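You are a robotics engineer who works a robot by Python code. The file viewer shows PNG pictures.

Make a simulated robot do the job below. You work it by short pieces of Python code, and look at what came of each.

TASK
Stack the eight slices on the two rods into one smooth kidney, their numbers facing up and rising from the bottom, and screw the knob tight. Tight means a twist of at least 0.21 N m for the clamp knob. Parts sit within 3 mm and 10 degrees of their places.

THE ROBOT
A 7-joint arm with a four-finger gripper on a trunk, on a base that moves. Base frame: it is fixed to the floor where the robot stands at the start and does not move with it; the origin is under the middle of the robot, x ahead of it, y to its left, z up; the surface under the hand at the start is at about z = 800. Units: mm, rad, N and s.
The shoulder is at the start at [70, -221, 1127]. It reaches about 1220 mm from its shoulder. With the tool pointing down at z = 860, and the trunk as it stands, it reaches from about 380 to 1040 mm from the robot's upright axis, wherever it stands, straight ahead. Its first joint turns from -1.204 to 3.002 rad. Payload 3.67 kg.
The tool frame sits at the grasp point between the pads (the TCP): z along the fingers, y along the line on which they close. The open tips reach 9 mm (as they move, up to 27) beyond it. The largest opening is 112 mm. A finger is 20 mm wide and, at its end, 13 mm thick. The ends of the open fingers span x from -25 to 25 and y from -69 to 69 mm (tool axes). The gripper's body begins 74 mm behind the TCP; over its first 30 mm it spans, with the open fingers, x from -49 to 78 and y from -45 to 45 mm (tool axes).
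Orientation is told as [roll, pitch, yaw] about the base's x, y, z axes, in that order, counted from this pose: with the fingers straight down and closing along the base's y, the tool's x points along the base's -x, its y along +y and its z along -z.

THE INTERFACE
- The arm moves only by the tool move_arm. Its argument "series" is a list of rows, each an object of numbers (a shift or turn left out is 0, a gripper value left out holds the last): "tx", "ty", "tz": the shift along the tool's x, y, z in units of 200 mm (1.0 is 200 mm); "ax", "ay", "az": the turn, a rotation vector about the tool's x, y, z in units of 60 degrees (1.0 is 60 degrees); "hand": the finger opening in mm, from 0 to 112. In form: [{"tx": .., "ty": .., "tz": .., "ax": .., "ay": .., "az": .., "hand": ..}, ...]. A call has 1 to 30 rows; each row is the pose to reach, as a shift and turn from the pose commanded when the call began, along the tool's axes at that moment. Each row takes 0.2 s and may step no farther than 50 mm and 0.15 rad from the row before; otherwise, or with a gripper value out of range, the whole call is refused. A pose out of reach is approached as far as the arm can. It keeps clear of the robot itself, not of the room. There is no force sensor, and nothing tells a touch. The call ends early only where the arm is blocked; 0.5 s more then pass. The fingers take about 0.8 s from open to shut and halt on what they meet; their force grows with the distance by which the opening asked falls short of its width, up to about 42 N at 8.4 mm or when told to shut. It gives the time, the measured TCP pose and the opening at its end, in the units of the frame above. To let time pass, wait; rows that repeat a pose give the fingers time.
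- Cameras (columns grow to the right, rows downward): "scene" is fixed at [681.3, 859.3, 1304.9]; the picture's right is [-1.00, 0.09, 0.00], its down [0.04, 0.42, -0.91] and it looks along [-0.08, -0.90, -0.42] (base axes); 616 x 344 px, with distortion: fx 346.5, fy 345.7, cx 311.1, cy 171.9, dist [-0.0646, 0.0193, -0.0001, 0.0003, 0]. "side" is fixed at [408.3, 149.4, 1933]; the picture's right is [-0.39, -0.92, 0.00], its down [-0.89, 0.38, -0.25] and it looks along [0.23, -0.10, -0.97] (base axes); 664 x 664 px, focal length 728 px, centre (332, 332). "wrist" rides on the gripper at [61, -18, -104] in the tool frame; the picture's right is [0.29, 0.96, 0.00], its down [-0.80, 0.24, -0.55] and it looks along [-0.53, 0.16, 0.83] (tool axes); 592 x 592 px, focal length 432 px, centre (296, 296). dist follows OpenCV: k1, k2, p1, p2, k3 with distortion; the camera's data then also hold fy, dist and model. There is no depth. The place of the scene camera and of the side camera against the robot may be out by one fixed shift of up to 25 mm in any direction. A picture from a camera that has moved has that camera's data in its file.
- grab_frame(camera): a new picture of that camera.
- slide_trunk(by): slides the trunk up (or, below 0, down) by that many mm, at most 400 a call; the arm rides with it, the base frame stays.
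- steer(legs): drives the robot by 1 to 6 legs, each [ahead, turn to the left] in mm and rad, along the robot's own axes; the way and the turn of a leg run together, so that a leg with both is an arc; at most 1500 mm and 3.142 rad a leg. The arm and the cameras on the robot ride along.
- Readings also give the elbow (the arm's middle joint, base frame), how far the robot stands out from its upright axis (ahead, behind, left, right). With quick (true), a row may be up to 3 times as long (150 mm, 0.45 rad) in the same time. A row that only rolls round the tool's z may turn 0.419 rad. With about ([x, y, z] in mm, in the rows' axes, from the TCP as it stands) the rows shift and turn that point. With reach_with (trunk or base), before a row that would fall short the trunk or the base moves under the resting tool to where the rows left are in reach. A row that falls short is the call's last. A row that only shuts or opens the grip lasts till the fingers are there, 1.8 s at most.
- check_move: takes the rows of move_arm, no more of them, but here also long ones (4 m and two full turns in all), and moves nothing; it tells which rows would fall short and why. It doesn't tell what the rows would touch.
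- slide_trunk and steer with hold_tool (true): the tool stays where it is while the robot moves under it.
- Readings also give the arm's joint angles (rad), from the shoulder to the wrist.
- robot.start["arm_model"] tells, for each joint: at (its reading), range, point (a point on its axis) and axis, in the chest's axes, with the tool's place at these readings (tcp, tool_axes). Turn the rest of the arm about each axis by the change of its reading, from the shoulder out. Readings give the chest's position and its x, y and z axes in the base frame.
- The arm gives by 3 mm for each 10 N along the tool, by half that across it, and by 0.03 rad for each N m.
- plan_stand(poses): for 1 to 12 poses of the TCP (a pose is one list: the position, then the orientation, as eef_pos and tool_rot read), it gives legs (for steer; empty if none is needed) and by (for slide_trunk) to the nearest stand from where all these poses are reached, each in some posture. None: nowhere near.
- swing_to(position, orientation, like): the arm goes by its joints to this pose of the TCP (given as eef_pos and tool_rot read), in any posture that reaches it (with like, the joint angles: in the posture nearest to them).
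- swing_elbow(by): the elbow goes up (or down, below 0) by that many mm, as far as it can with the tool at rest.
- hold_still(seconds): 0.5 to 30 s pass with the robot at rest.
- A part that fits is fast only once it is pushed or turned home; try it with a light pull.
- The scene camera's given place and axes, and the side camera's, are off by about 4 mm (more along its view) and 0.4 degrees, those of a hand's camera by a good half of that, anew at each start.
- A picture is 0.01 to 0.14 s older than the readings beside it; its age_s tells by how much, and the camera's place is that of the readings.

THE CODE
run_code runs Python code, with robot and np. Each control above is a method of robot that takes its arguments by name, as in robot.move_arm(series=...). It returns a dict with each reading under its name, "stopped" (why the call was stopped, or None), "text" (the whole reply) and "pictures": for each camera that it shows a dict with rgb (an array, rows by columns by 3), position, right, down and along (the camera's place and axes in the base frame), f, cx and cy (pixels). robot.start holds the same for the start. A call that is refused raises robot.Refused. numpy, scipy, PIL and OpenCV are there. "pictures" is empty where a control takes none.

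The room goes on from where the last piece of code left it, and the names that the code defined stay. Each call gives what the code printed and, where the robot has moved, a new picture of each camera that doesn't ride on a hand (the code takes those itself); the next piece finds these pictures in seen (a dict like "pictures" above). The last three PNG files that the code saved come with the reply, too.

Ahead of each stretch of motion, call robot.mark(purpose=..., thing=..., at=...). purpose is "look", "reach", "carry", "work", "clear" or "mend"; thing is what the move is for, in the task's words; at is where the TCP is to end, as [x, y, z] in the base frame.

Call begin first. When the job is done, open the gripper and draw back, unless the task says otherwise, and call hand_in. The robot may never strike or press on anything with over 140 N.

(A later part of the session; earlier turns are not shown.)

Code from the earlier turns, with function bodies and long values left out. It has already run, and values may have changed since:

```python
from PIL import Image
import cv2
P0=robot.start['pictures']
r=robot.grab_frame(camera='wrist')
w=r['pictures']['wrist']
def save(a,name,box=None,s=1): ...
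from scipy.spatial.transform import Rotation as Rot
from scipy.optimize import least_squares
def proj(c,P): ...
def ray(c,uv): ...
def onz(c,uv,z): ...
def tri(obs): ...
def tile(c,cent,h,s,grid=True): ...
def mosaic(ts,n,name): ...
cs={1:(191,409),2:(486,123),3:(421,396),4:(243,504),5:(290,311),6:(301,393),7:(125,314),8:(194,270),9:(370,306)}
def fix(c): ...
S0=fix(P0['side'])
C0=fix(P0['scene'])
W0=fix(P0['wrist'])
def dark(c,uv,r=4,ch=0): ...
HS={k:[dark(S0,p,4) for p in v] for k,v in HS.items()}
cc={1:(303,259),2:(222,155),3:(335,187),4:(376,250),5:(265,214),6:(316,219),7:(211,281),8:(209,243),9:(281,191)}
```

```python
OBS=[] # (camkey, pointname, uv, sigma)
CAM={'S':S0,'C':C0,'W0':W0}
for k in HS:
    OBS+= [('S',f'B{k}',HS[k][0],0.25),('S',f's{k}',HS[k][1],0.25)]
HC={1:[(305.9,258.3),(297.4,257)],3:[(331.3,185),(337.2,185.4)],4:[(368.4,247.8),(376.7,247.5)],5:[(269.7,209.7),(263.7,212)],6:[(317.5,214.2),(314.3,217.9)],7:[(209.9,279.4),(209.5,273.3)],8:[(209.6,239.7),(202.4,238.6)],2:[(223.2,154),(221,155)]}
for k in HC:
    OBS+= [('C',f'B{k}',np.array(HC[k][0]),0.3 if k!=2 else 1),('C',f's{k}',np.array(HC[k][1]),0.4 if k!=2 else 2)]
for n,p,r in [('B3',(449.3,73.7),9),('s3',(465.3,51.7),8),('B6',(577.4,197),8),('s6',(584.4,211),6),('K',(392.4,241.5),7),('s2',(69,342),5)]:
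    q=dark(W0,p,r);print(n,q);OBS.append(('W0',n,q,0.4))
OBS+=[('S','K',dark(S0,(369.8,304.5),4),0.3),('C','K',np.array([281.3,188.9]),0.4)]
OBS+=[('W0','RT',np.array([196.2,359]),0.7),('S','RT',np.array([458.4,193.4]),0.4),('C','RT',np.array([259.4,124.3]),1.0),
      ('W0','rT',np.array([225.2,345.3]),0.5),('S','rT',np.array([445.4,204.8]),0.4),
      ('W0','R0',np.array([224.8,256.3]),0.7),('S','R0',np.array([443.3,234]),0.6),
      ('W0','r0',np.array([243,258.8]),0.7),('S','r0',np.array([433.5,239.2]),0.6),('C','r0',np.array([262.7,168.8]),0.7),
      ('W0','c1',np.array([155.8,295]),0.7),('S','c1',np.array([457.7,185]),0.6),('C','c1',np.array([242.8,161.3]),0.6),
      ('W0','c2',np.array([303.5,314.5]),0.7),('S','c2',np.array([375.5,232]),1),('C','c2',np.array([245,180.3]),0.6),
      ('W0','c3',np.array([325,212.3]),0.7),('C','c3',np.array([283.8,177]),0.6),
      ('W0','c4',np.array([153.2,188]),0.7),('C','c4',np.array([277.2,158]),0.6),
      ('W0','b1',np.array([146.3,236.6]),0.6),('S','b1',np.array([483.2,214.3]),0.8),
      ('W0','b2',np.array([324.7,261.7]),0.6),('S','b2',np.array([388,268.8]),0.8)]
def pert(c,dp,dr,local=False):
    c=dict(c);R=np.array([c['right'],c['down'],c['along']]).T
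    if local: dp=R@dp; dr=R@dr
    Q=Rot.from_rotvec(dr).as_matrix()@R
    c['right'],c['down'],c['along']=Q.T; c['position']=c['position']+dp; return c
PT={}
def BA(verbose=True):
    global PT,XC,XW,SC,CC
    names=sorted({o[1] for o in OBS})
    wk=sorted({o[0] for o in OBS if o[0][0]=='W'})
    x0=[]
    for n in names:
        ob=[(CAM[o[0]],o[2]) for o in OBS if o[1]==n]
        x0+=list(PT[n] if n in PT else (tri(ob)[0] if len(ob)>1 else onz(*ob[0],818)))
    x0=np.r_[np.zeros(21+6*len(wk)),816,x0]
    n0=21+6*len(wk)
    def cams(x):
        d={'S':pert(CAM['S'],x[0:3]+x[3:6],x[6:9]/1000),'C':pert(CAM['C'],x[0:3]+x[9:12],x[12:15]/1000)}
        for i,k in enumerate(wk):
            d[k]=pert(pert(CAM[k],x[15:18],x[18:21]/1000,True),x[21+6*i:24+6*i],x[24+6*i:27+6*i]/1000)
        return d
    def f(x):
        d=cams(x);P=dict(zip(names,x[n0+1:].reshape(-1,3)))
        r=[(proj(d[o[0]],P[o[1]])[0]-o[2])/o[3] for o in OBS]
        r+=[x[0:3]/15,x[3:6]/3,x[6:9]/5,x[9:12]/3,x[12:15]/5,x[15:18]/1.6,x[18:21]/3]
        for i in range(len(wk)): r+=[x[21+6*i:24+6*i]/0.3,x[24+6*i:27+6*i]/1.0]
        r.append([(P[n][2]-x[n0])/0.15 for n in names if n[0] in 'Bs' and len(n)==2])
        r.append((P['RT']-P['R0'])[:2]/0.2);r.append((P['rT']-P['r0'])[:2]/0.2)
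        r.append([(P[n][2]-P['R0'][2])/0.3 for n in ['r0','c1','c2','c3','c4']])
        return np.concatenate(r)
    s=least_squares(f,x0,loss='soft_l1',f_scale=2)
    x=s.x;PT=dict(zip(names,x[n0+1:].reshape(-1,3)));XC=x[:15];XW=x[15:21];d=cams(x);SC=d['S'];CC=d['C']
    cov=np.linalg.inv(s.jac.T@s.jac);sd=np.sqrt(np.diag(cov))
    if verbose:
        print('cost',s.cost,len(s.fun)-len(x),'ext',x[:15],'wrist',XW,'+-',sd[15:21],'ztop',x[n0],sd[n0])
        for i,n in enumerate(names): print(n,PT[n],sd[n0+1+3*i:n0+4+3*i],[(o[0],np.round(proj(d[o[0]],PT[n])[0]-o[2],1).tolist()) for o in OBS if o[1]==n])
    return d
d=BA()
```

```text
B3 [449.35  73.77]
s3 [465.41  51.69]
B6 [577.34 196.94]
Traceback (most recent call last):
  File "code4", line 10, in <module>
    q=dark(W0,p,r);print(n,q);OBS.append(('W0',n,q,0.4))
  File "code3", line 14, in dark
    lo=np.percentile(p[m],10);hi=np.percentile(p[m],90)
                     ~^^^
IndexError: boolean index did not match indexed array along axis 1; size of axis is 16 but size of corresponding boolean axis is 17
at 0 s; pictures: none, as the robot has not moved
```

```python
def dark(c,uv,r=4,ch=0):
    g=np.pad(c['rgb'][:,:,ch].astype(float),60,mode='edge'); u,v=uv[0]+60,uv[1]+60
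    for it in range(5):
        x0,y0=int(round(u))-r-2,int(round(v))-r-2
        p=g[y0:y0+2*r+5,x0:x0+2*r+5]; Y,X=np.mgrid[y0:y0+2*r+5,x0:x0+2*r+5]
        m=(X-u)**2+(Y-v)**2<=r*r
        lo=np.percentile(p[m],10);hi=np.percentile(p[m],90)
        w=np.clip((lo+0.7*(hi-lo)-p)/(0.5*(hi-lo)),0,1)*m
        u,v=(w*X).sum()/w.sum(),(w*Y).sum()/w.sum()
    return np.array([u-60,v-60])
for n,p,r in [('s6',(584.4,211),6),('K',(392.4,241.5),7),('s2',(69,342),5)]:
    q=dark(W0,p,r);print(n,q);OBS.append(('W0',n,q,0.4))
OBS+=[('S','K',dark(S0,(369.8,304.5),4),0.3),('C','K',np.array([281.3,188.9]),0.4)]
OBS+=[('W0','RT',np.array([196.2,359]),0.7),('S','RT',np.array([458.4,193.4]),0.4),('C','RT',np.array([259.4,124.3]),1.0),
      ('W0','rT',np.array([225.2,345.3]),0.5),('S','rT',np.array([445.4,204.8]),0.4),
      ('W0','R0',np.array([224.8,256.3]),0.7),('S','R0',np.array([443.3,234]),0.6),
      ('W0','r0',np.array([243,258.8]),0.7),('S','r0',np.array([433.5,239.2]),0.6),('C','r0',np.array([262.7,168.8]),0.7),
      ('W0','c1',np.array([155.8,295]),0.7),('S','c1',np.array([457.7,185]),0.6),('C','c1',np.array([242.8,161.3]),0.6),
      ('W0','c2',np.array([303.5,314.5]),0.7),('S','c2',np.array([375.5,232]),1),('C','c2',np.array([245,180.3]),0.6),
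      ('W0','c3',np.array([325,212.3]),0.7),('C','c3',np.array([283.8,177]),0.6),
      ('W0','c4',np.array([153.2,188]),0.7),('C','c4',np.array([277.2,158]),0.6),
      ('W0','b1',np.array([146.3,236.6]),0.6),('S','b1',np.array([483.2,214.3]),0.8),
      ('W0','b2',np.array([324.7,261.7]),0.6),('S','b2',np.array([388,268.8]),0.8)]
def pert(c,dp,dr,local=False):
    c=dict(c);R=np.array([c['right'],c['down'],c['along']]).T
    if local: dp=R@dp; dr=R@dr
    Q=Rot.from_rotvec(dr).as_matrix()@R
    c['right'],c['down'],c['along']=Q.T; c['position']=c['position']+dp; return c
PT={}
def BA(verbose=True):
    global PT,XC,XW,SC,CC
    names=sorted({o[1] for o in OBS})
    wk=sorted({o[0] for o in OBS if o[0][0]=='W'})
    x0=[]
    for n in names:
        ob=[(CAM[o[0]],o[2]) for o in OBS if o[1]==n]
        x0+=list(PT[n] if n in PT else (tri(ob)[0] if len(ob)>1 else onz(*ob[0],818)))
    x0=np.r_[np.zeros(21+6*len(wk)),816,x0]
    n0=21+6*len(wk)
    def cams(x):
        d={'S':pert(CAM['S'],x[0:3]+x[3:6],x[6:9]/1000),'C':pert(CAM['C'],x[0:3]+x[9:12],x[12:15]/1000)}
        for i,k in enumerate(wk):
            d[k]=pert(pert(CAM[k],x[15:18],x[18:21]/1000,True),x[21+6*i:24+6*i],x[24+6*i:27+6*i]/1000)
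        return d
    def f(x):
        d=cams(x);P=dict(zip(names,x[n0+1:].reshape(-1,3)))
        r=[(proj(d[o[0]],P[o[1]])[0]-o[2])/o[3] for o in OBS]
        r+=[x[0:3]/15,x[3:6]/3,x[6:9]/5,x[9:12]/3,x[12:15]/5,x[15:18]/1.6,x[18:21]/3]
        for i in range(len(wk)): r+=[x[21+6*i:24+6*i]/0.3,x[24+6*i:27+6*i]/1.0]
        r.append([(P[n][2]-x[n0])/0.15 for n in names if n[0] in 'Bs' and len(n)==2])
        r.append((P['RT']-P['R0'])[:2]/0.2);r.append((P['rT']-P['r0'])[:2]/0.2)
        r.append([(P[n][2]-P['R0'][2])/0.3 for n in ['r0','c1','c2','c3','c4']])
        return np.concatenate(r)
    s=least_squares(f,x0,loss='soft_l1',f_scale=2)
    x=s.x;PT=dict(zip(names,x[n0+1:].reshape(-1,3)));XC=x[:15];XW=x[15:21];d=cams(x);SC=d['S'];CC=d['C']
    cov=np.linalg.inv(s.jac.T@s.jac);sd=np.sqrt(np.diag(cov))
    if verbose:
        print('cost',s.cost,len(s.fun)-len(x),'ext',x[:15],'wrist',XW,'+-',sd[15:21],'ztop',x[n0],sd[n0])
        for i,n in enumerate(names): print(n,PT[n],sd[n0+1+3*i:n0+4+3*i],[(o[0],np.round(proj(d[o[0]],PT[n])[0]-o[2],1).tolist()) for o in OBS if o[1]==n])
    return d
d=BA()
```

```text
s6 [584.53 210.97]
K [392.31 241.64]
s2 [ 68.72 341.67]
cost 11.89416647482695 71 ext [ -3.37  -1.47 -21.22   1.97  -1.6   -0.74  -2.19  -5.22  -4.52  -2.13   1.54   0.05  -3.69   2.2    0.2 ] wrist [ 0.    0.14 -0.14 -1.07  2.05  1.95] +- [1.59 1.6  1.6  2.71 2.13 2.28] ztop 818.5143772241736 2.7284652384247217
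B1 [634.44 280.06 818.51] [2.29 2.92 2.73] [('S', [-0.0, 0.0]), ('C', [-0.1, -0.1])]
B2 [ 891.98 -349.91  818.51] [3.19 2.43 2.73] [('S', [-0.0, -0.0]), ('C', [0.2, -1.5])]
B3 [534.09 -53.3  818.51] [1.97 1.89 2.73] [('S', [0.0, 0.0]), ('C', [-0.2, -0.0]), ('W0', [0.0, -0.0])]
B4 [495.11 256.93 818.52] [2.18 2.85 2.73] [('S', [0.0, -0.1]), ('C', [0.2, 0.1])]
B5 [713.33  75.53 818.51] [2.32 2.26 2.73] [('S', [-0.0, -0.0]), ('C', [0.0, 0.0])]
B6 [591.89 108.79 818.53] [2.1  2.34 2.73] [('S', [0.1, 0.1]), ('C', [-0.0, 0.2]), ('W0', [-0.0, 0.1])]
B7 [823.79 329.91 818.52] [2.76 3.17 2.73] [('S', [-0.0, -0.0]), ('C', [0.1, 0.0])]
B8 [846.87 198.   818.52] [2.76 2.71 2.73] [('S', [0.0, -0.0]), ('C', [0.1, 0.1])]
K [682.74 -37.06 820.13] [2.23 1.97 2.88] [('W0', [0.0, 0.0]), ('S', [0.1, 0.1]), ('C', [-0.2, -0.0])]
R0 [ 743.78 -190.76  823.39] [2.52 1.85 2.94] [('W0', [-0.0, -0.2]), ('S', [-0.8, 0.1])]
RT [ 743.78 -190.73  973.59] [2.52 1.84 2.39] [('W0', [-0.2, -0.3]), ('S', [-0.0, -0.1]), ('C', [-0.1, -1.1])]
b1 [ 753.3  -270.8   808.34] [3.65 2.42 5.68] [('W0', [-0.1, 0.0]), ('S', [-0.2, 0.3])]
b2 [729.55 -90.11 807.17] [2.72 2.01 4.03] [('W0', [0.0, -0.0]), ('S', [0.0, -0.1])]
c1 [ 810.8  -250.49  823.33] [2.86 2.11 2.95] [('W0', [0.1, 0.6]), ('S', [0.4, 0.2]), ('C', [0.3, -0.4])]
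c2 [789.83 -94.6  823.39] [2.76 2.05 2.95] [('W0', [0.1, 0.2]), ('S', [0.3, -0.5]), ('C', [0.4, 0.2])]
c3 [ 671.7  -110.7   823.37] [2.28 1.95 2.95] [('W0', [-0.0, 0.2]), ('C', [0.6, -0.1])]
c4 [ 693.96 -266.5   823.4 ] [2.34 2.06 2.95] [('W0', [-0.0, -0.0]), ('C', [-0.0, 0.1])]
r0 [ 741.53 -172.88  823.44] [2.5  1.83 2.95] [('W0', [-0.1, 0.0]), ('S', [-0.5, 0.2]), ('C', [-0.3, 0.6])]
rT [ 741.54 -172.84  955.54] [2.5  1.82 2.42] [('W0', [-0.0, -0.1]), ('S', [0.1, -0.1])]
s1 [651.77 274.34 818.51] [2.31 2.91 2.73] [('S', [-0.0, 0.0]), ('C', [-0.0, -0.1])]
s2 [ 906.83 -339.35  818.52] [3.25 2.38 2.73] [('S', [0.0, -0.0]), ('C', [-2.1, -1.4]), ('W0', [0.1, -0.1])]
s3 [516.72 -48.74 818.52] [1.97 1.89 2.73] [('S', [-0.0, -0.0]), ('C', [-0.1, 0.0]), ('W0', [0.0, -0.0])]
s4 [476.94 256.8  818.51] [2.19 2.86 2.73] [('S', [-0.0, -0.0]), ('C', [0.0, -0.1])]
s5 [728.69  85.08 818.51] [2.37 2.3  2.73] [('S', [-0.0, 0.0]), ('C', [-0.0, -0.1])]
s6 [601.61 124.04 818.51] [2.13 2.39 2.73] [('S', [-0.0, -0.0]), ('C', [-0.0, -0.1]), ('W0', [0.0, -0.0])]
s7 [827.92 311.85 818.51] [2.76 3.11 2.73] [('S', [0.0, 0.0]), ('C', [-0.1, -0.0])]
s8 [864.29 192.74 818.52] [2.82 2.71 2.73] [('S', [0.0, 0.0]), ('C', [-0.0, 0.1])]
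at 0 s; pictures: none, as the robot has not moved
```

```python
def rectify(c,O,ex,ey,xr,yr,s=5):
    xs=np.arange(xr[0],xr[1],1/s);ys=np.arange(yr[1],yr[0],-1/s)
    X,Y=np.meshgrid(xs,ys);P=np.array(O)+X.reshape(-1,1)*ex+Y.reshape(-1,1)*ey
    uv=proj(c,P).astype(np.float32)
    return cv2.remap(c['rgb'],uv[:,0].reshape(X.shape),uv[:,1].reshape(X.shape),cv2.INTER_CUBIC)
def gridon(a,xr,yr,s,st=10):
    a=a.copy()
    for x in range(int(np.ceil(xr[0]/st))*st,int(xr[1]),st):
        for y in range(int(np.ceil(yr[0]/st))*st,int(yr[1]),st):
            cv2.circle(a,(int((x-xr[0])*s),int((yr[1]-y)*s)),1,(0,0,255),-1)
        cv2.putText(a,str(x),(int((x-xr[0])*s)-8,12),0,0.35,(0,0,255),1)
    for y in range(int(np.ceil(yr[0]/st))*st,int(yr[1]),st): cv2.putText(a,str(y),(0,int((yr[1]-y)*s)+4),0,0.35,(0,0,255),1)
    return a
def frame(k):
    B=PT[f'B{k}'];e=PT[f's{k}']-B;e[2]=0;e/=np.linalg.norm(e);return B,e,np.array([-e[1],e[0],0])
ts=[]
for k in range(1,9):
    B,ex,ey=frame(k);print(k,B,np.degrees(np.arctan2(ex[1],ex[0])),np.linalg.norm(PT[f's{k}']-B))
    ts.append(gridon(rectify(SC,B,ex,ey,(-45,65),(-40,40),4.5),(-45,65),(-40,40),4.5))
ts.append(gridon(rectify(SC,PT['K'],np.array([1,0,0]),np.array([0,1,0]),(-45,65),(-40,40),4.5),(-45,65),(-40,40),4.5))
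mosaic(ts,3,'a.png')
e=PT['r0']-PT['R0'];print(np.degrees(np.arctan2(e[1],e[0])), [np.degrees(np.arctan2(*(PT[a]-PT[b])[1::-1])) for a,b in [('c2','c1'),('c3','c4'),('b2','b1')]])
# rods in a vertical plane
ex=e/np.linalg.norm(e)
a=gridon(rectify(d['W0'],PT['R0'],ex,np.array([0,0,1.]),(-20,40),(-10,170),6),(-20,40),(-10,170),6)
b=gridon(rectify(SC,PT['R0'],ex,np.array([0,0,1.]),(-20,40),(-10,170),6),(-20,40),(-10,170),6)
mosaic([a,b],2,'b.png')
```

```text
1 [634.44 280.06 818.51] -18.282916234270058 18.248969475904154
2 [ 891.98 -349.91  818.51] 35.430660413064615 18.222387218679234
3 [534.09 -53.3  818.51] 165.2910025779657 17.952951962053348
4 [495.11 256.93 818.52] -179.60173477136877 18.16683242556247
5 [713.33  75.53 818.51] 31.85458775210991 18.081501267498492
6 [591.89 108.79 818.53] 57.484339272741096 18.08831013862175
7 [823.79 329.91 818.52] -77.12849952904702 18.534505323666693
8 [846.87 198.   818.52] -16.81414731323824 18.191006383146025
97.18564734312783 [np.float64(97.66421282580968), np.float64(98.12961539163501), np.float64(97.48617715082709)]
at 0 s; pictures: a.png, b.png
```

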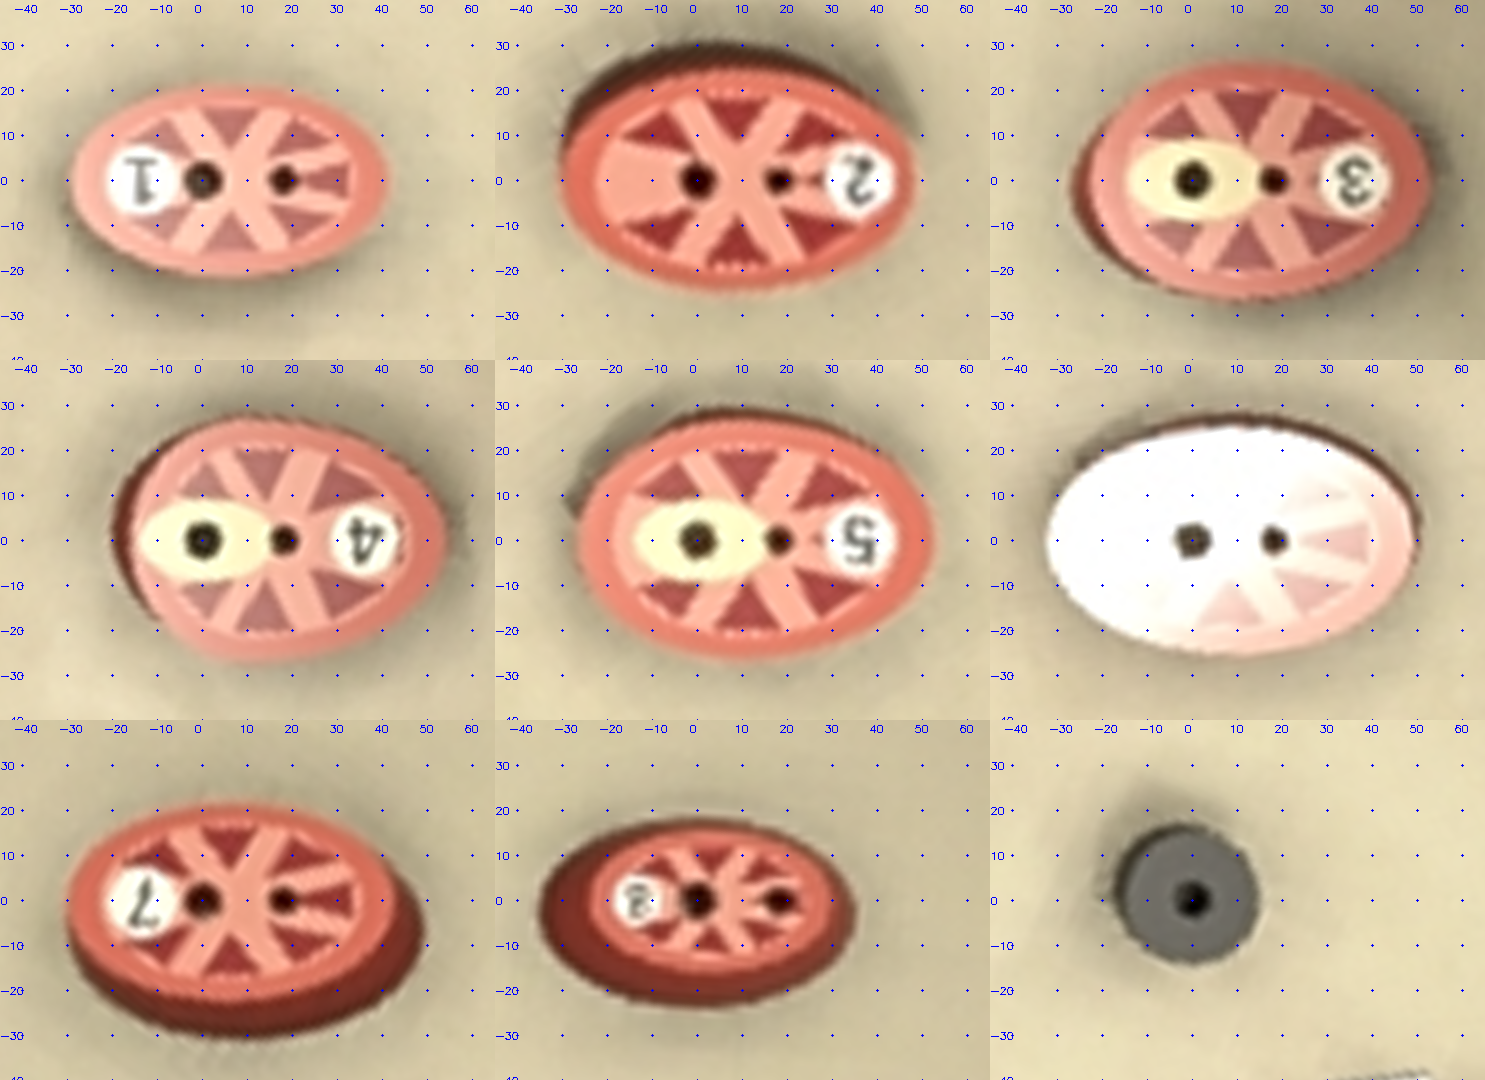

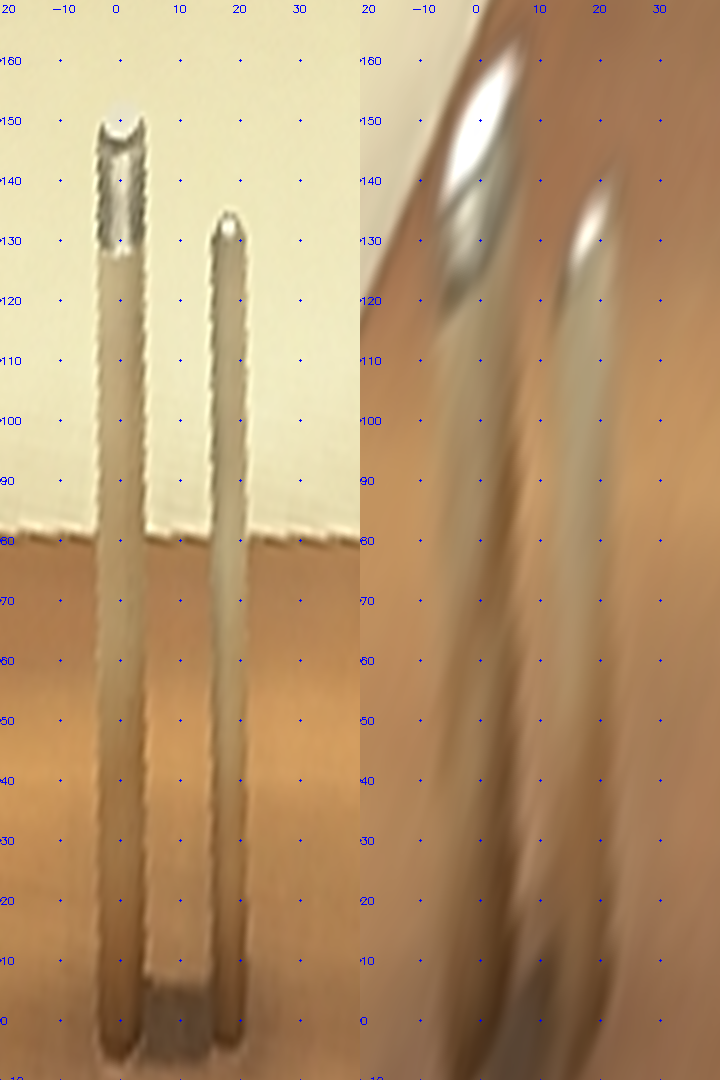

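```python
st=robot.start
T=np.array(st['eef_pos'])
a=gridon(rectify(CC,T+[0,45,0],np.array([1,0,0.]),np.array([0,0,1.]),(-120,120),(-40,300),3.5),(-120,120),(-40,300),3.5,20)
b=gridon(rectify(SC,T+[0,0,90],np.array([1,0,0.]),np.array([0,1,0.]),(-120,120),(-170,170),3.5),(-120,120),(-170,170),3.5,20)
mosaic([a,b],2,'a.png')
mosaic([tile(S0,(530,230),100,6)],1,'b.png')
mosaic([tile(C0,(312,55),55,10)],1,'c.png')
```

```text
at 0 s; pictures: a.png, b.png, c.png
```

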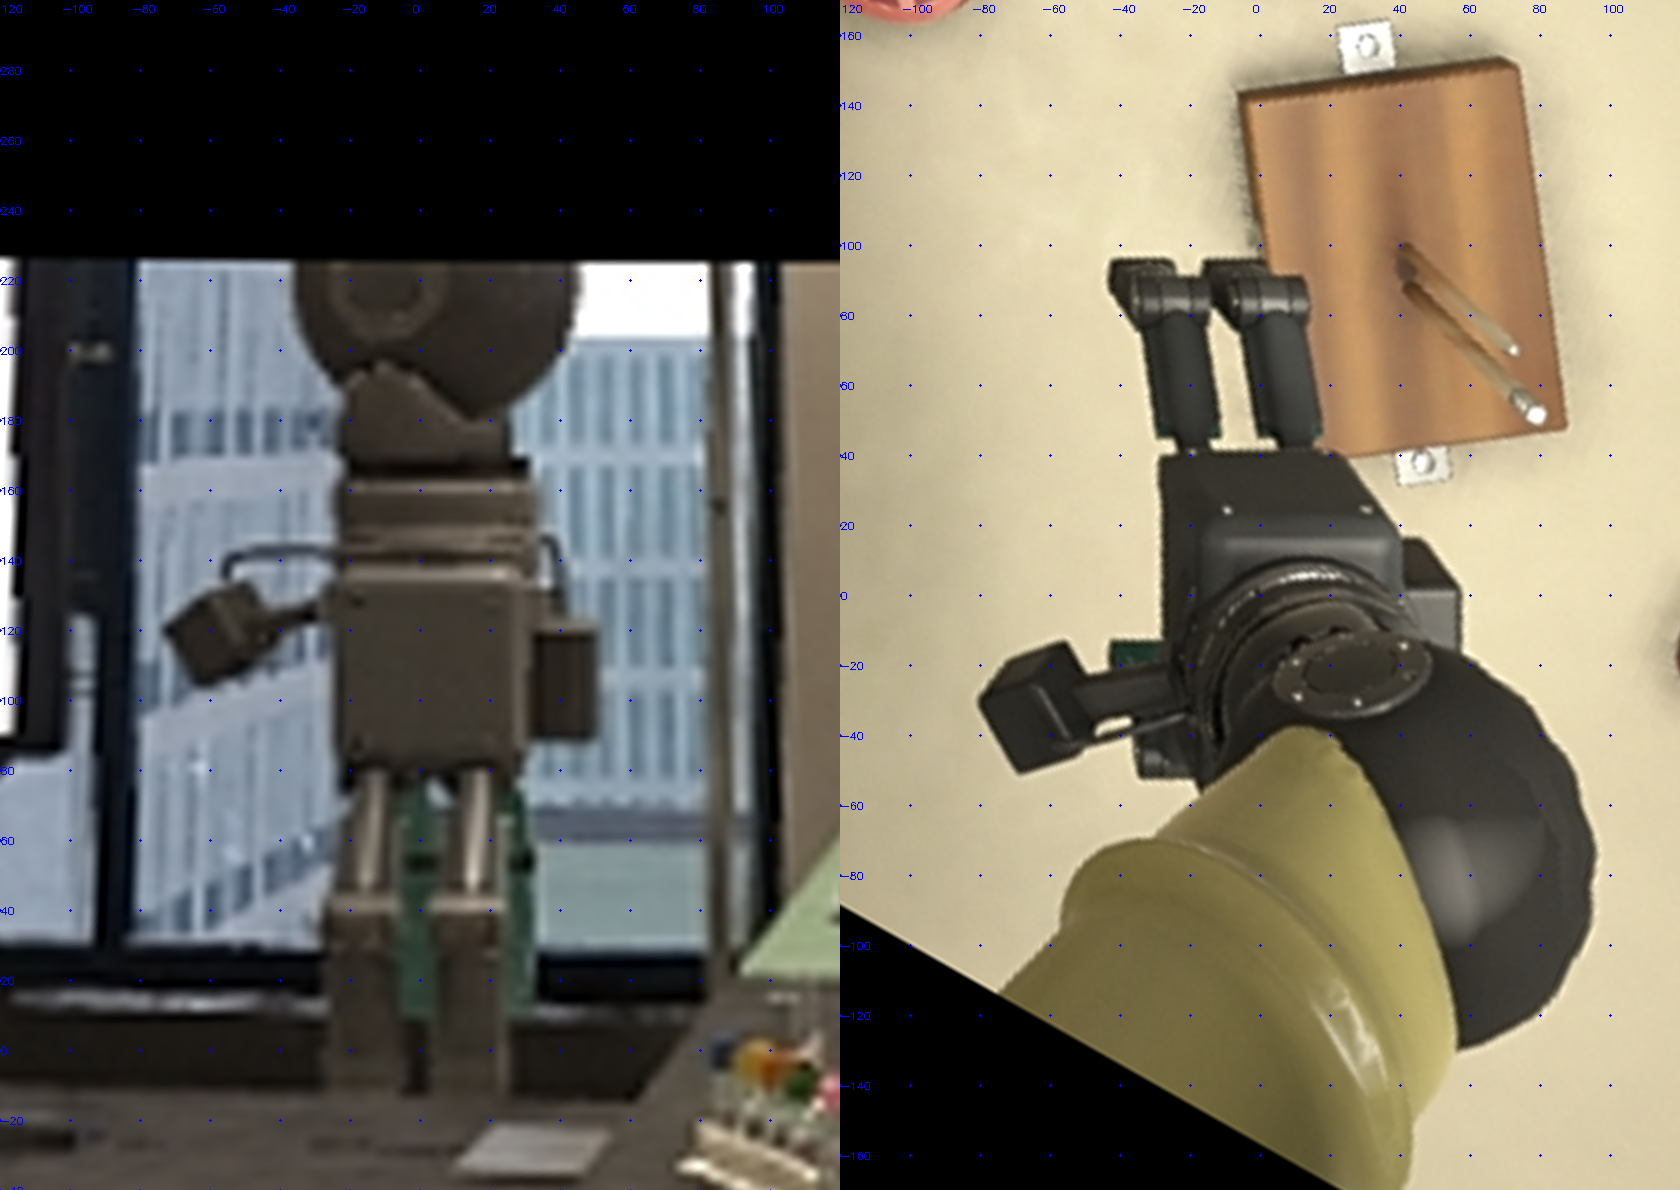

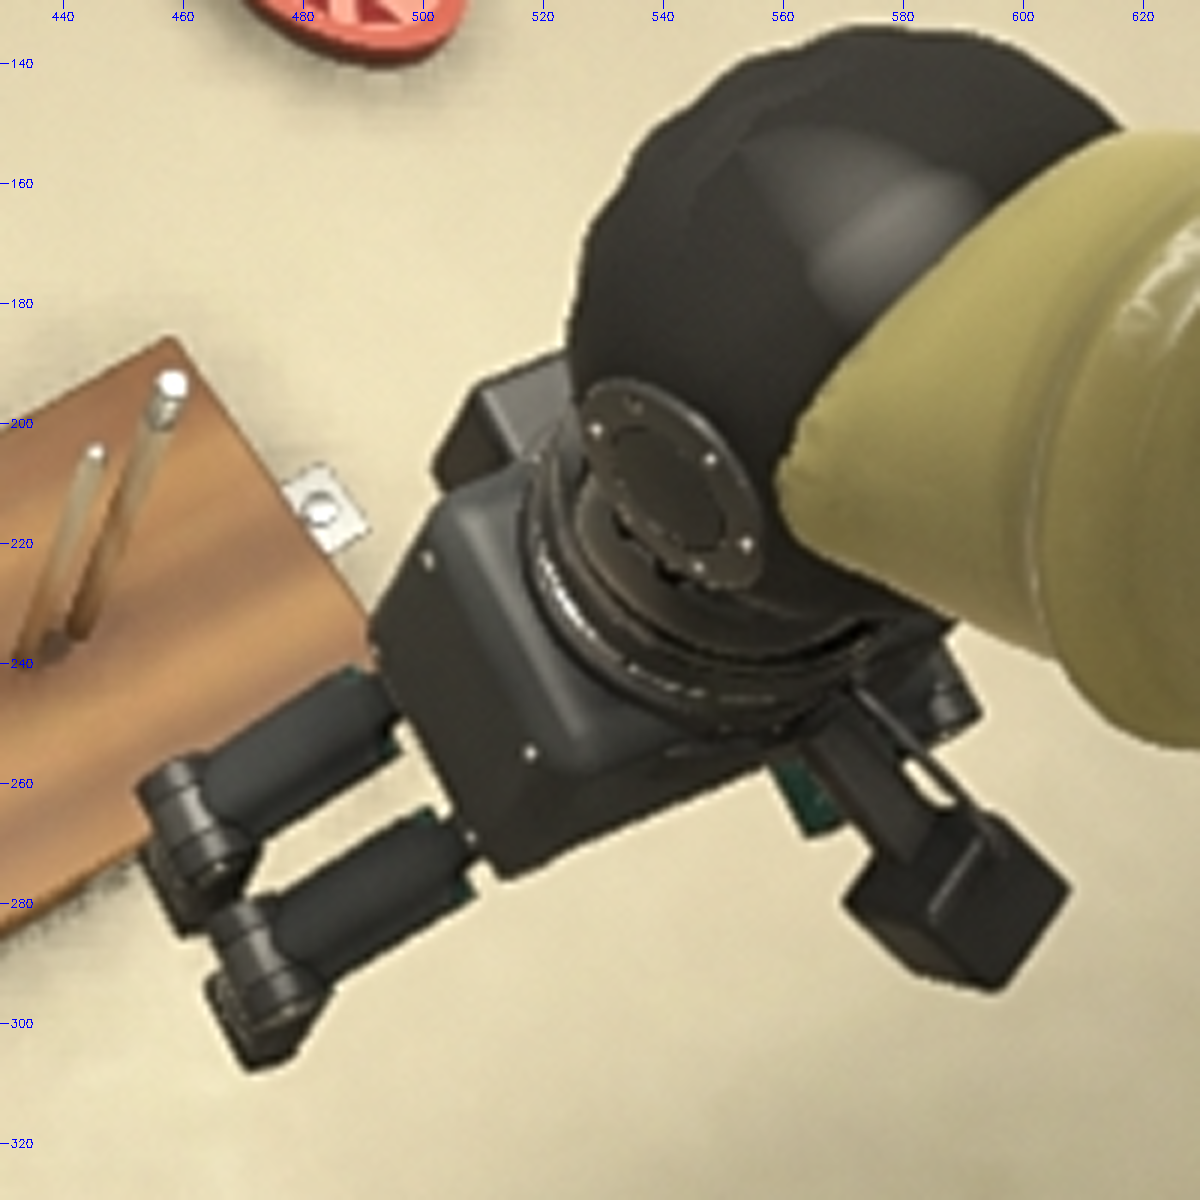

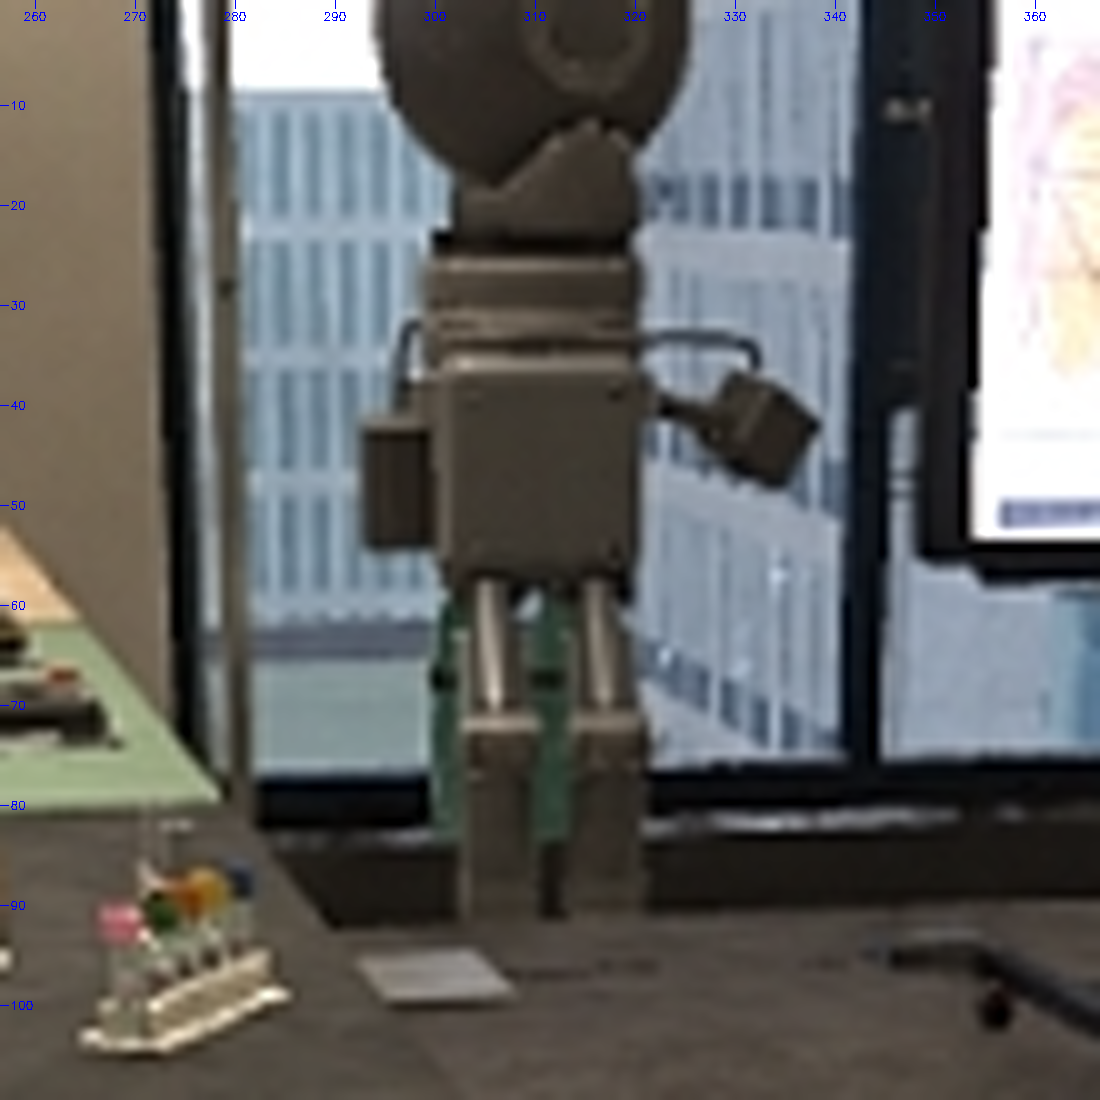

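```python
import time
R0=np.diag([-1.,1,-1])
def Rtool(rpy): return Rot.from_euler('xyz',rpy).as_matrix()@R0
def intool(c,pos,rpy):
    R=Rtool(rpy);c=dict(c);c['position']=R.T@(c['position']-np.array(pos))
    for k in('right','down','along'): c[k]=R.T@c[k]
    return c
WT=intool(W0,st['eef_pos'],st['tool_rot']);print({k:v for k,v in WT.items() if k!='rgb'}, st['eef_pos'],st['tool_rot'])
pts=[(x,y,9) for y in(-56.15,56.15) for x in(25,5,-5,-25)]
uv=proj(WT,pts);print(uv)
mosaic([tile(W0,p,20,10) for p in uv],4,'a.png')
for k in range(1,9):
    B,ex,ey=frame(k);a=np.arctan2(ex[1],ex[0])
    for off,ys in((0,np.radians(97.6)),(np.pi,np.radians(-82.4))):
        y=(a+off+np.pi)%(2*np.pi)-np.pi
        r=robot.plan_stand(poses=[[B[0],B[1],828,0,0,y],[B[0],B[1],950,0,0,y],[743,-182,1020,0,0,ys],[743,-182,900,0,0,ys]])
        print(k,round(np.degrees(y)),r['text'].replace('\n',' ')[:150])
```

```text
{'position': array([  60.42,  -17.84, -104.2 ]), 'right': array([0.29, 0.96, 0.  ]), 'down': array([-0.8 ,  0.24, -0.55]), 'along': array([-0.53,  0.16,  0.83]), 'f': 432.3, 'cx': 295.5, 'cy': 295.5, 'age_s': 0.036} [588.0, -165.5, 1096.9] [0.0, 0.0, 0.001]
[[106.77 119.25]
 [102.61 193.76]
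 [100.8  226.19]
 [ 97.6  283.33]
 [506.22 238.04]
 [471.31 293.46]
 [455.83 318.04]
 [428.13 362.03]]
1 -18 legs: [] by: 100.0
1 162 legs: [] by: 0.0
2 35 legs: [[75.0, 0.0]] by: 0.0
2 -145 legs: [[75.0, 0.0]] by: 0.0
3 165 legs: [] by: 0.0
3 -15 legs: [] by: 0.0
4 -180 legs: [] by: 0.0
4 0 legs: [] by: -200.0
5 32 legs: [] by: 0.0
5 -148 legs: [] by: 0.0
6 57 legs: [] by: 0.0
6 -123 legs: [] by: 0.0
7 -77 legs: [[0.0, 1.107], [167.7, 0.0], [0.0, -1.107]] by: 0.0
7 103 legs: [[0.0, 1.107], [167.7, 0.0], [0.0, -1.107]] by: 0.0
8 -17 legs: [[0.0, 0.785], [106.1, 0.0], [0.0, -0.785]] by: 0.0
8 163 legs: [[0.0, 0.785], [106.1, 0.0], [0.0, -0.785]] by: 0.0
at 0 s; pictures: scene, side, a.png
```

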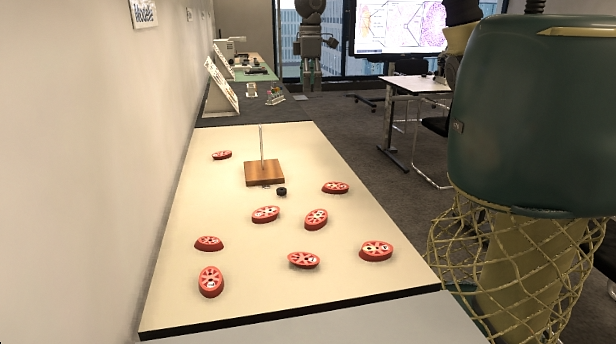

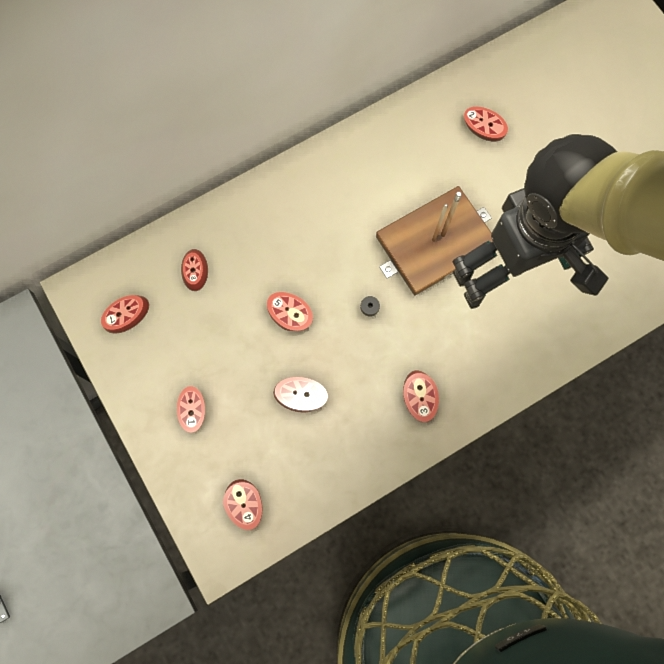

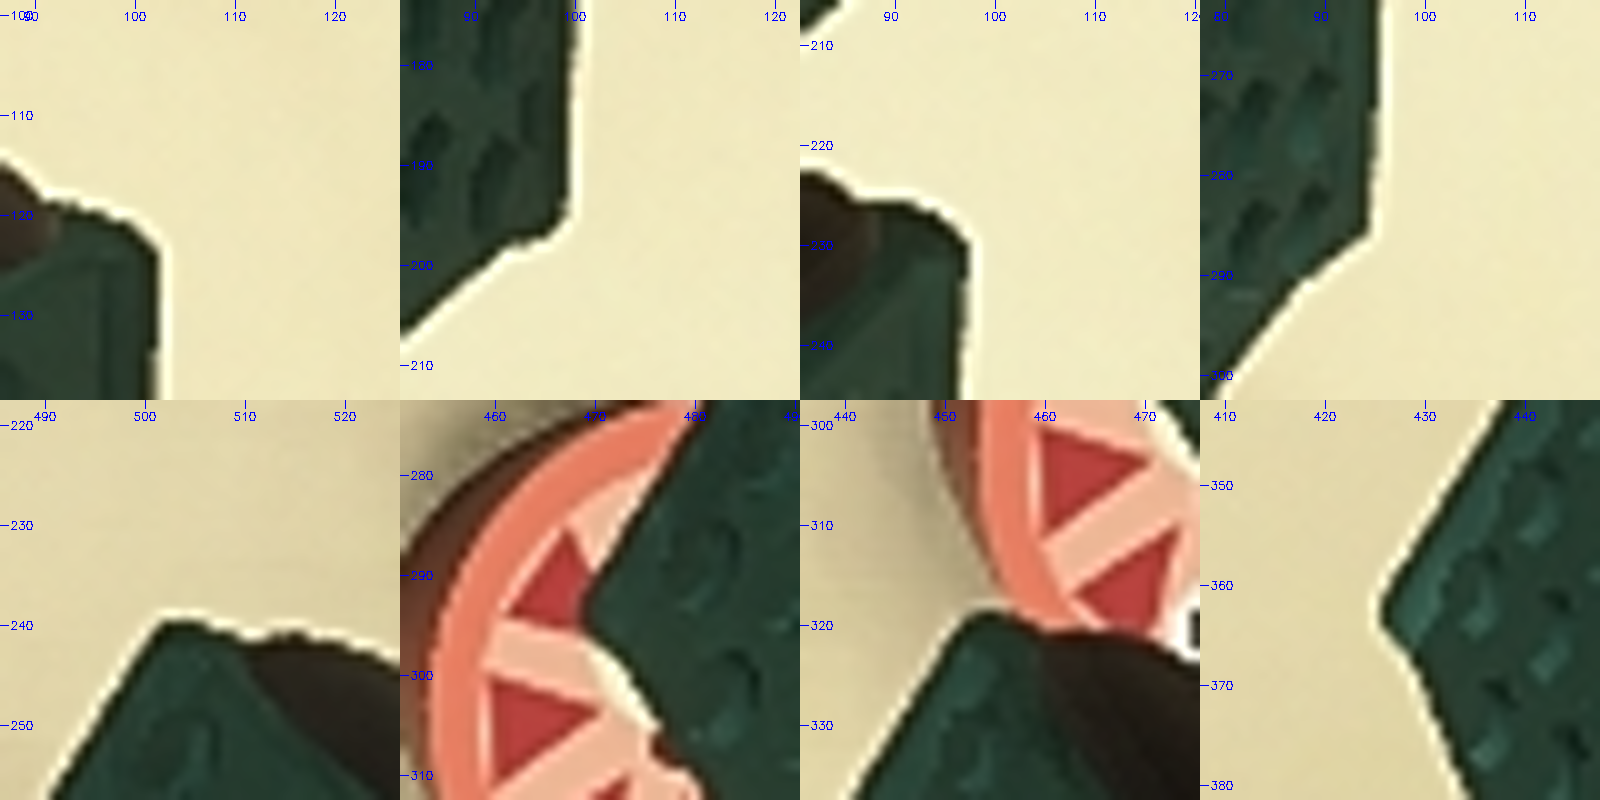

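```python
for p in [(40,283),(205,603),(560,3),(663,341)]: print(p,onz(SC,p,801.5))
AM=robot.start['arm_model']
def wrap(a): return (a+np.pi)%(2*np.pi)-np.pi
def Rz(a): return Rot.from_euler('z',a).as_matrix()
def row_from(p0,Rm0,p,Rm,hand=None):
    t=Rm0.T@(np.array(p)-p0)/200; a=Rot.from_matrix(Rm0.T@Rm).as_rotvec()/np.radians(60)
    r=dict(tx=float(t[0]),ty=float(t[1]),tz=float(t[2]),ax=float(a[0]),ay=float(a[1]),az=float(a[2]))
    if hand is not None: r['hand']=float(hand)
    return r
YS=np.radians(97.6)
def test(h,k,dz=0):
    B,ex,ey=frame(k);a=np.arctan2(ex[1],ex[0]);C=B+ex*9
    p0=np.array(st['eef_pos']);Rm0=Rtool(st['tool_rot'])
    Q=Rz(-h);rows=[]
    a=wrap(a-h);ys=YS-h;S=Q@np.array([742.5,-182,0]);C=Q@C
    seq=[((S[0],S[1],1030),ys/2),((S[0],S[1],1030),ys),(((S[0]+C[0])/2,(S[1]+C[1])/2,1010),(a+ys)/2),((C[0],C[1],930),a),((C[0],C[1],828),a),((C[0],C[1],930),a),(((S[0]+C[0])/2,(S[1]+C[1])/2,1010),(a+ys)/2),((S[0],S[1],1030),ys),((S[0],S[1],900),ys)]
    for p,y in seq: rows.append(row_from(p0,Rm0,np.array(p)-[0,0,dz],Rtool([0,0,y])))
    return robot.check_move(series=rows)
for h in (25,35,45):
    for k in range(1,9):
        r=test(np.radians(h),k);print(h,k,r['text'].replace('\n',' ')[:260])
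print(r.keys())
```

```text
(40, 283) [928.36 431.04 801.5 ]
(205, 603) [372.29 358.66 801.5 ]
(560, 3) [1066.74 -578.8   801.5 ]
(663, 341) [ 452.29 -438.63  801.5 ]
25 1 every row is in reach
25 2 every row is in reach
25 3 every row is in reach
25 4 every row is in reach
25 5 every row is in reach
25 6 every row is in reach
25 7 every row is in reach
25 8 every row is in reach
35 1 every row is in reach
35 2 every row is in reach
35 3 would fall short: row 4, 5, 6 (row 4: joint 4 at its end (1 is at the shoulder); short by 39.0 mm and 0.14 rad; another posture of the arm reaches the last pose; with reach_with the robot looks for a place from which the rows are in reach)
35 4 every row is in reach
35 5 every row is in reach
35 6 every row is in reach
35 7 every row is in reach
35 8 every row is in reach
45 1 every row is in reach
45 2 every row is in reach
45 3 would fall short: row 4, 5, 6, 7 (row 4: joint 4 at its end (1 is at the shoulder); short by 76.0 mm and 0.279 rad; another posture of the arm reaches the last pose; with reach_with the robot looks for a place from which the rows are in reach)
45 4 every row is in reach
45 5 every row is in reach
45 6 every row is in reach
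45 7 every row is in reach
45 8 every row is in reach
dict_keys(['stopped', 'text', 'every row is in reach', 'pictures'])
at 0 s; pictures: scene, side
```

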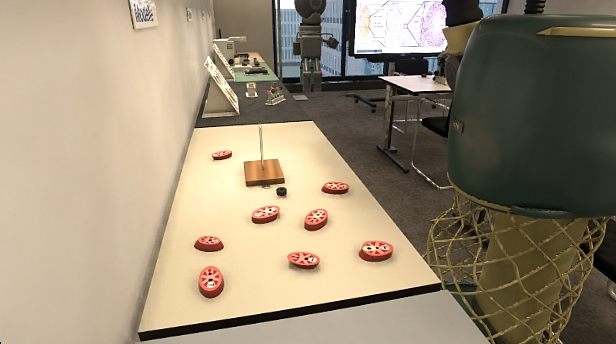

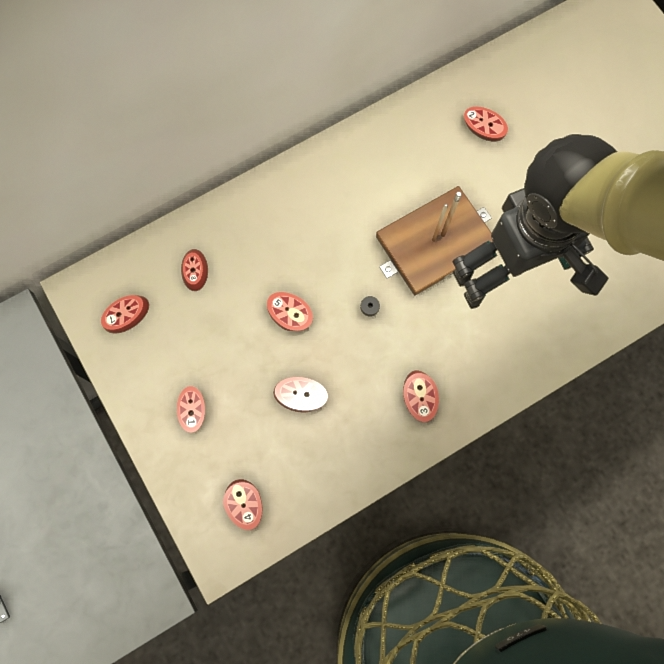

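```python
LOG=[]
def rd(r):
    global CUR
    CUR=r;LOG.append({k:r[k] for k in('time_s','eef_pos','tool_rot','width','joint angles')})
    print('t',r['time_s'],'pos',r['eef_pos'],'rot',r['tool_rot'],'w',r['width'],'q',np.round(r['joint angles'],2),'stopped',r['stopped'])
    return r
WN=[0];WP={'W0':(np.array(st['eef_pos']),st['tool_rot'],st['width'])}
def wshot(n=1):
    ims=[]
    for i in range(n):
        r=robot.grab_frame(camera='wrist');ims.append(r['pictures']['wrist']['rgb'].astype(float))
    c=fix(r['pictures']['wrist']);c['rgb']=np.round(np.mean(ims[1:] if n>1 else ims,0)).astype(np.uint8)
    WN[0]+=1;k=f'W{WN[0]}';CAM[k]=c;WP[k]=(np.array(CUR['eef_pos']),CUR['tool_rot'],CUR['width'])
    return k
def wc(k): return pert(CAM[k],XW[:3],XW[3:]/1000,True)
B,ex,ey=frame(1);G=B+6.5*ex
robot.mark(purpose='reach',thing='slice 1',at=[float(G[0]),float(G[1]),829.])
r=rd(robot.steer(legs=[[0,0.436]]));print(r['text'])
k=wshot(4);print(k,{a:b for a,b in CAM[k].items() if a!='rgb'});save(CAM[k]['rgb'],'w.png',s=2)
print({a:b for a,b in intool(CAM[k],r['eef_pos'],r['tool_rot']).items() if a!='rgb'})
```

```text
t 1.8 pos [604.0, 98.3, 1096.7] rot [0.001, -0.001, 0.436] w 112.3 q [ 2.9   0.09  0.18  2.12 -0.18 -0.81  0.28] stopped None
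time_s: 1.8
eef_pos: [604.0, 98.3, 1096.7]
tool_rot: [0.001, -0.001, 0.436]
width: 112.3
joint angles: [2.901, 0.091, 0.182, 2.115, -0.182, -0.812, 0.279]
elbow: [318.4, -142.6, 1622.1]
trunk travel left (down, up): [-575.0, 265.0]
robot x, y, heading: [-0.3, 0.3, 0.438]
stands out: [654.0, 280.0, 300.0, 331.0]
chest position: [0.7, -0.2, 1127.2]
chest axes: [[0.9061, 0.4231, -0.0001], [-0.4231, 0.9061, 0.0007], [0.0004, -0.0006, 1.0]]
W1 {'position': array([ 556.3,   55.7, 1198.6]), 'right': array([-0.67,  0.74, -0.  ]), 'down': array([0.62, 0.56, 0.55]), 'along': array([ 0.41,  0.37, -0.83]), 'f': 432.3, 'cx': 295.5, 'cy': 295.5, 'age_s': 0.024}
{'position': array([  61.13,  -18.37, -101.98]), 'right': array([0.29, 0.96, 0.  ]), 'down': array([-0.8 ,  0.24, -0.55]), 'along': array([-0.53,  0.16,  0.83]), 'f': 432.3, 'cx': 295.5, 'cy': 295.5, 'age_s': 0.024}
at 2 s; pictures: scene, side, w.png
```

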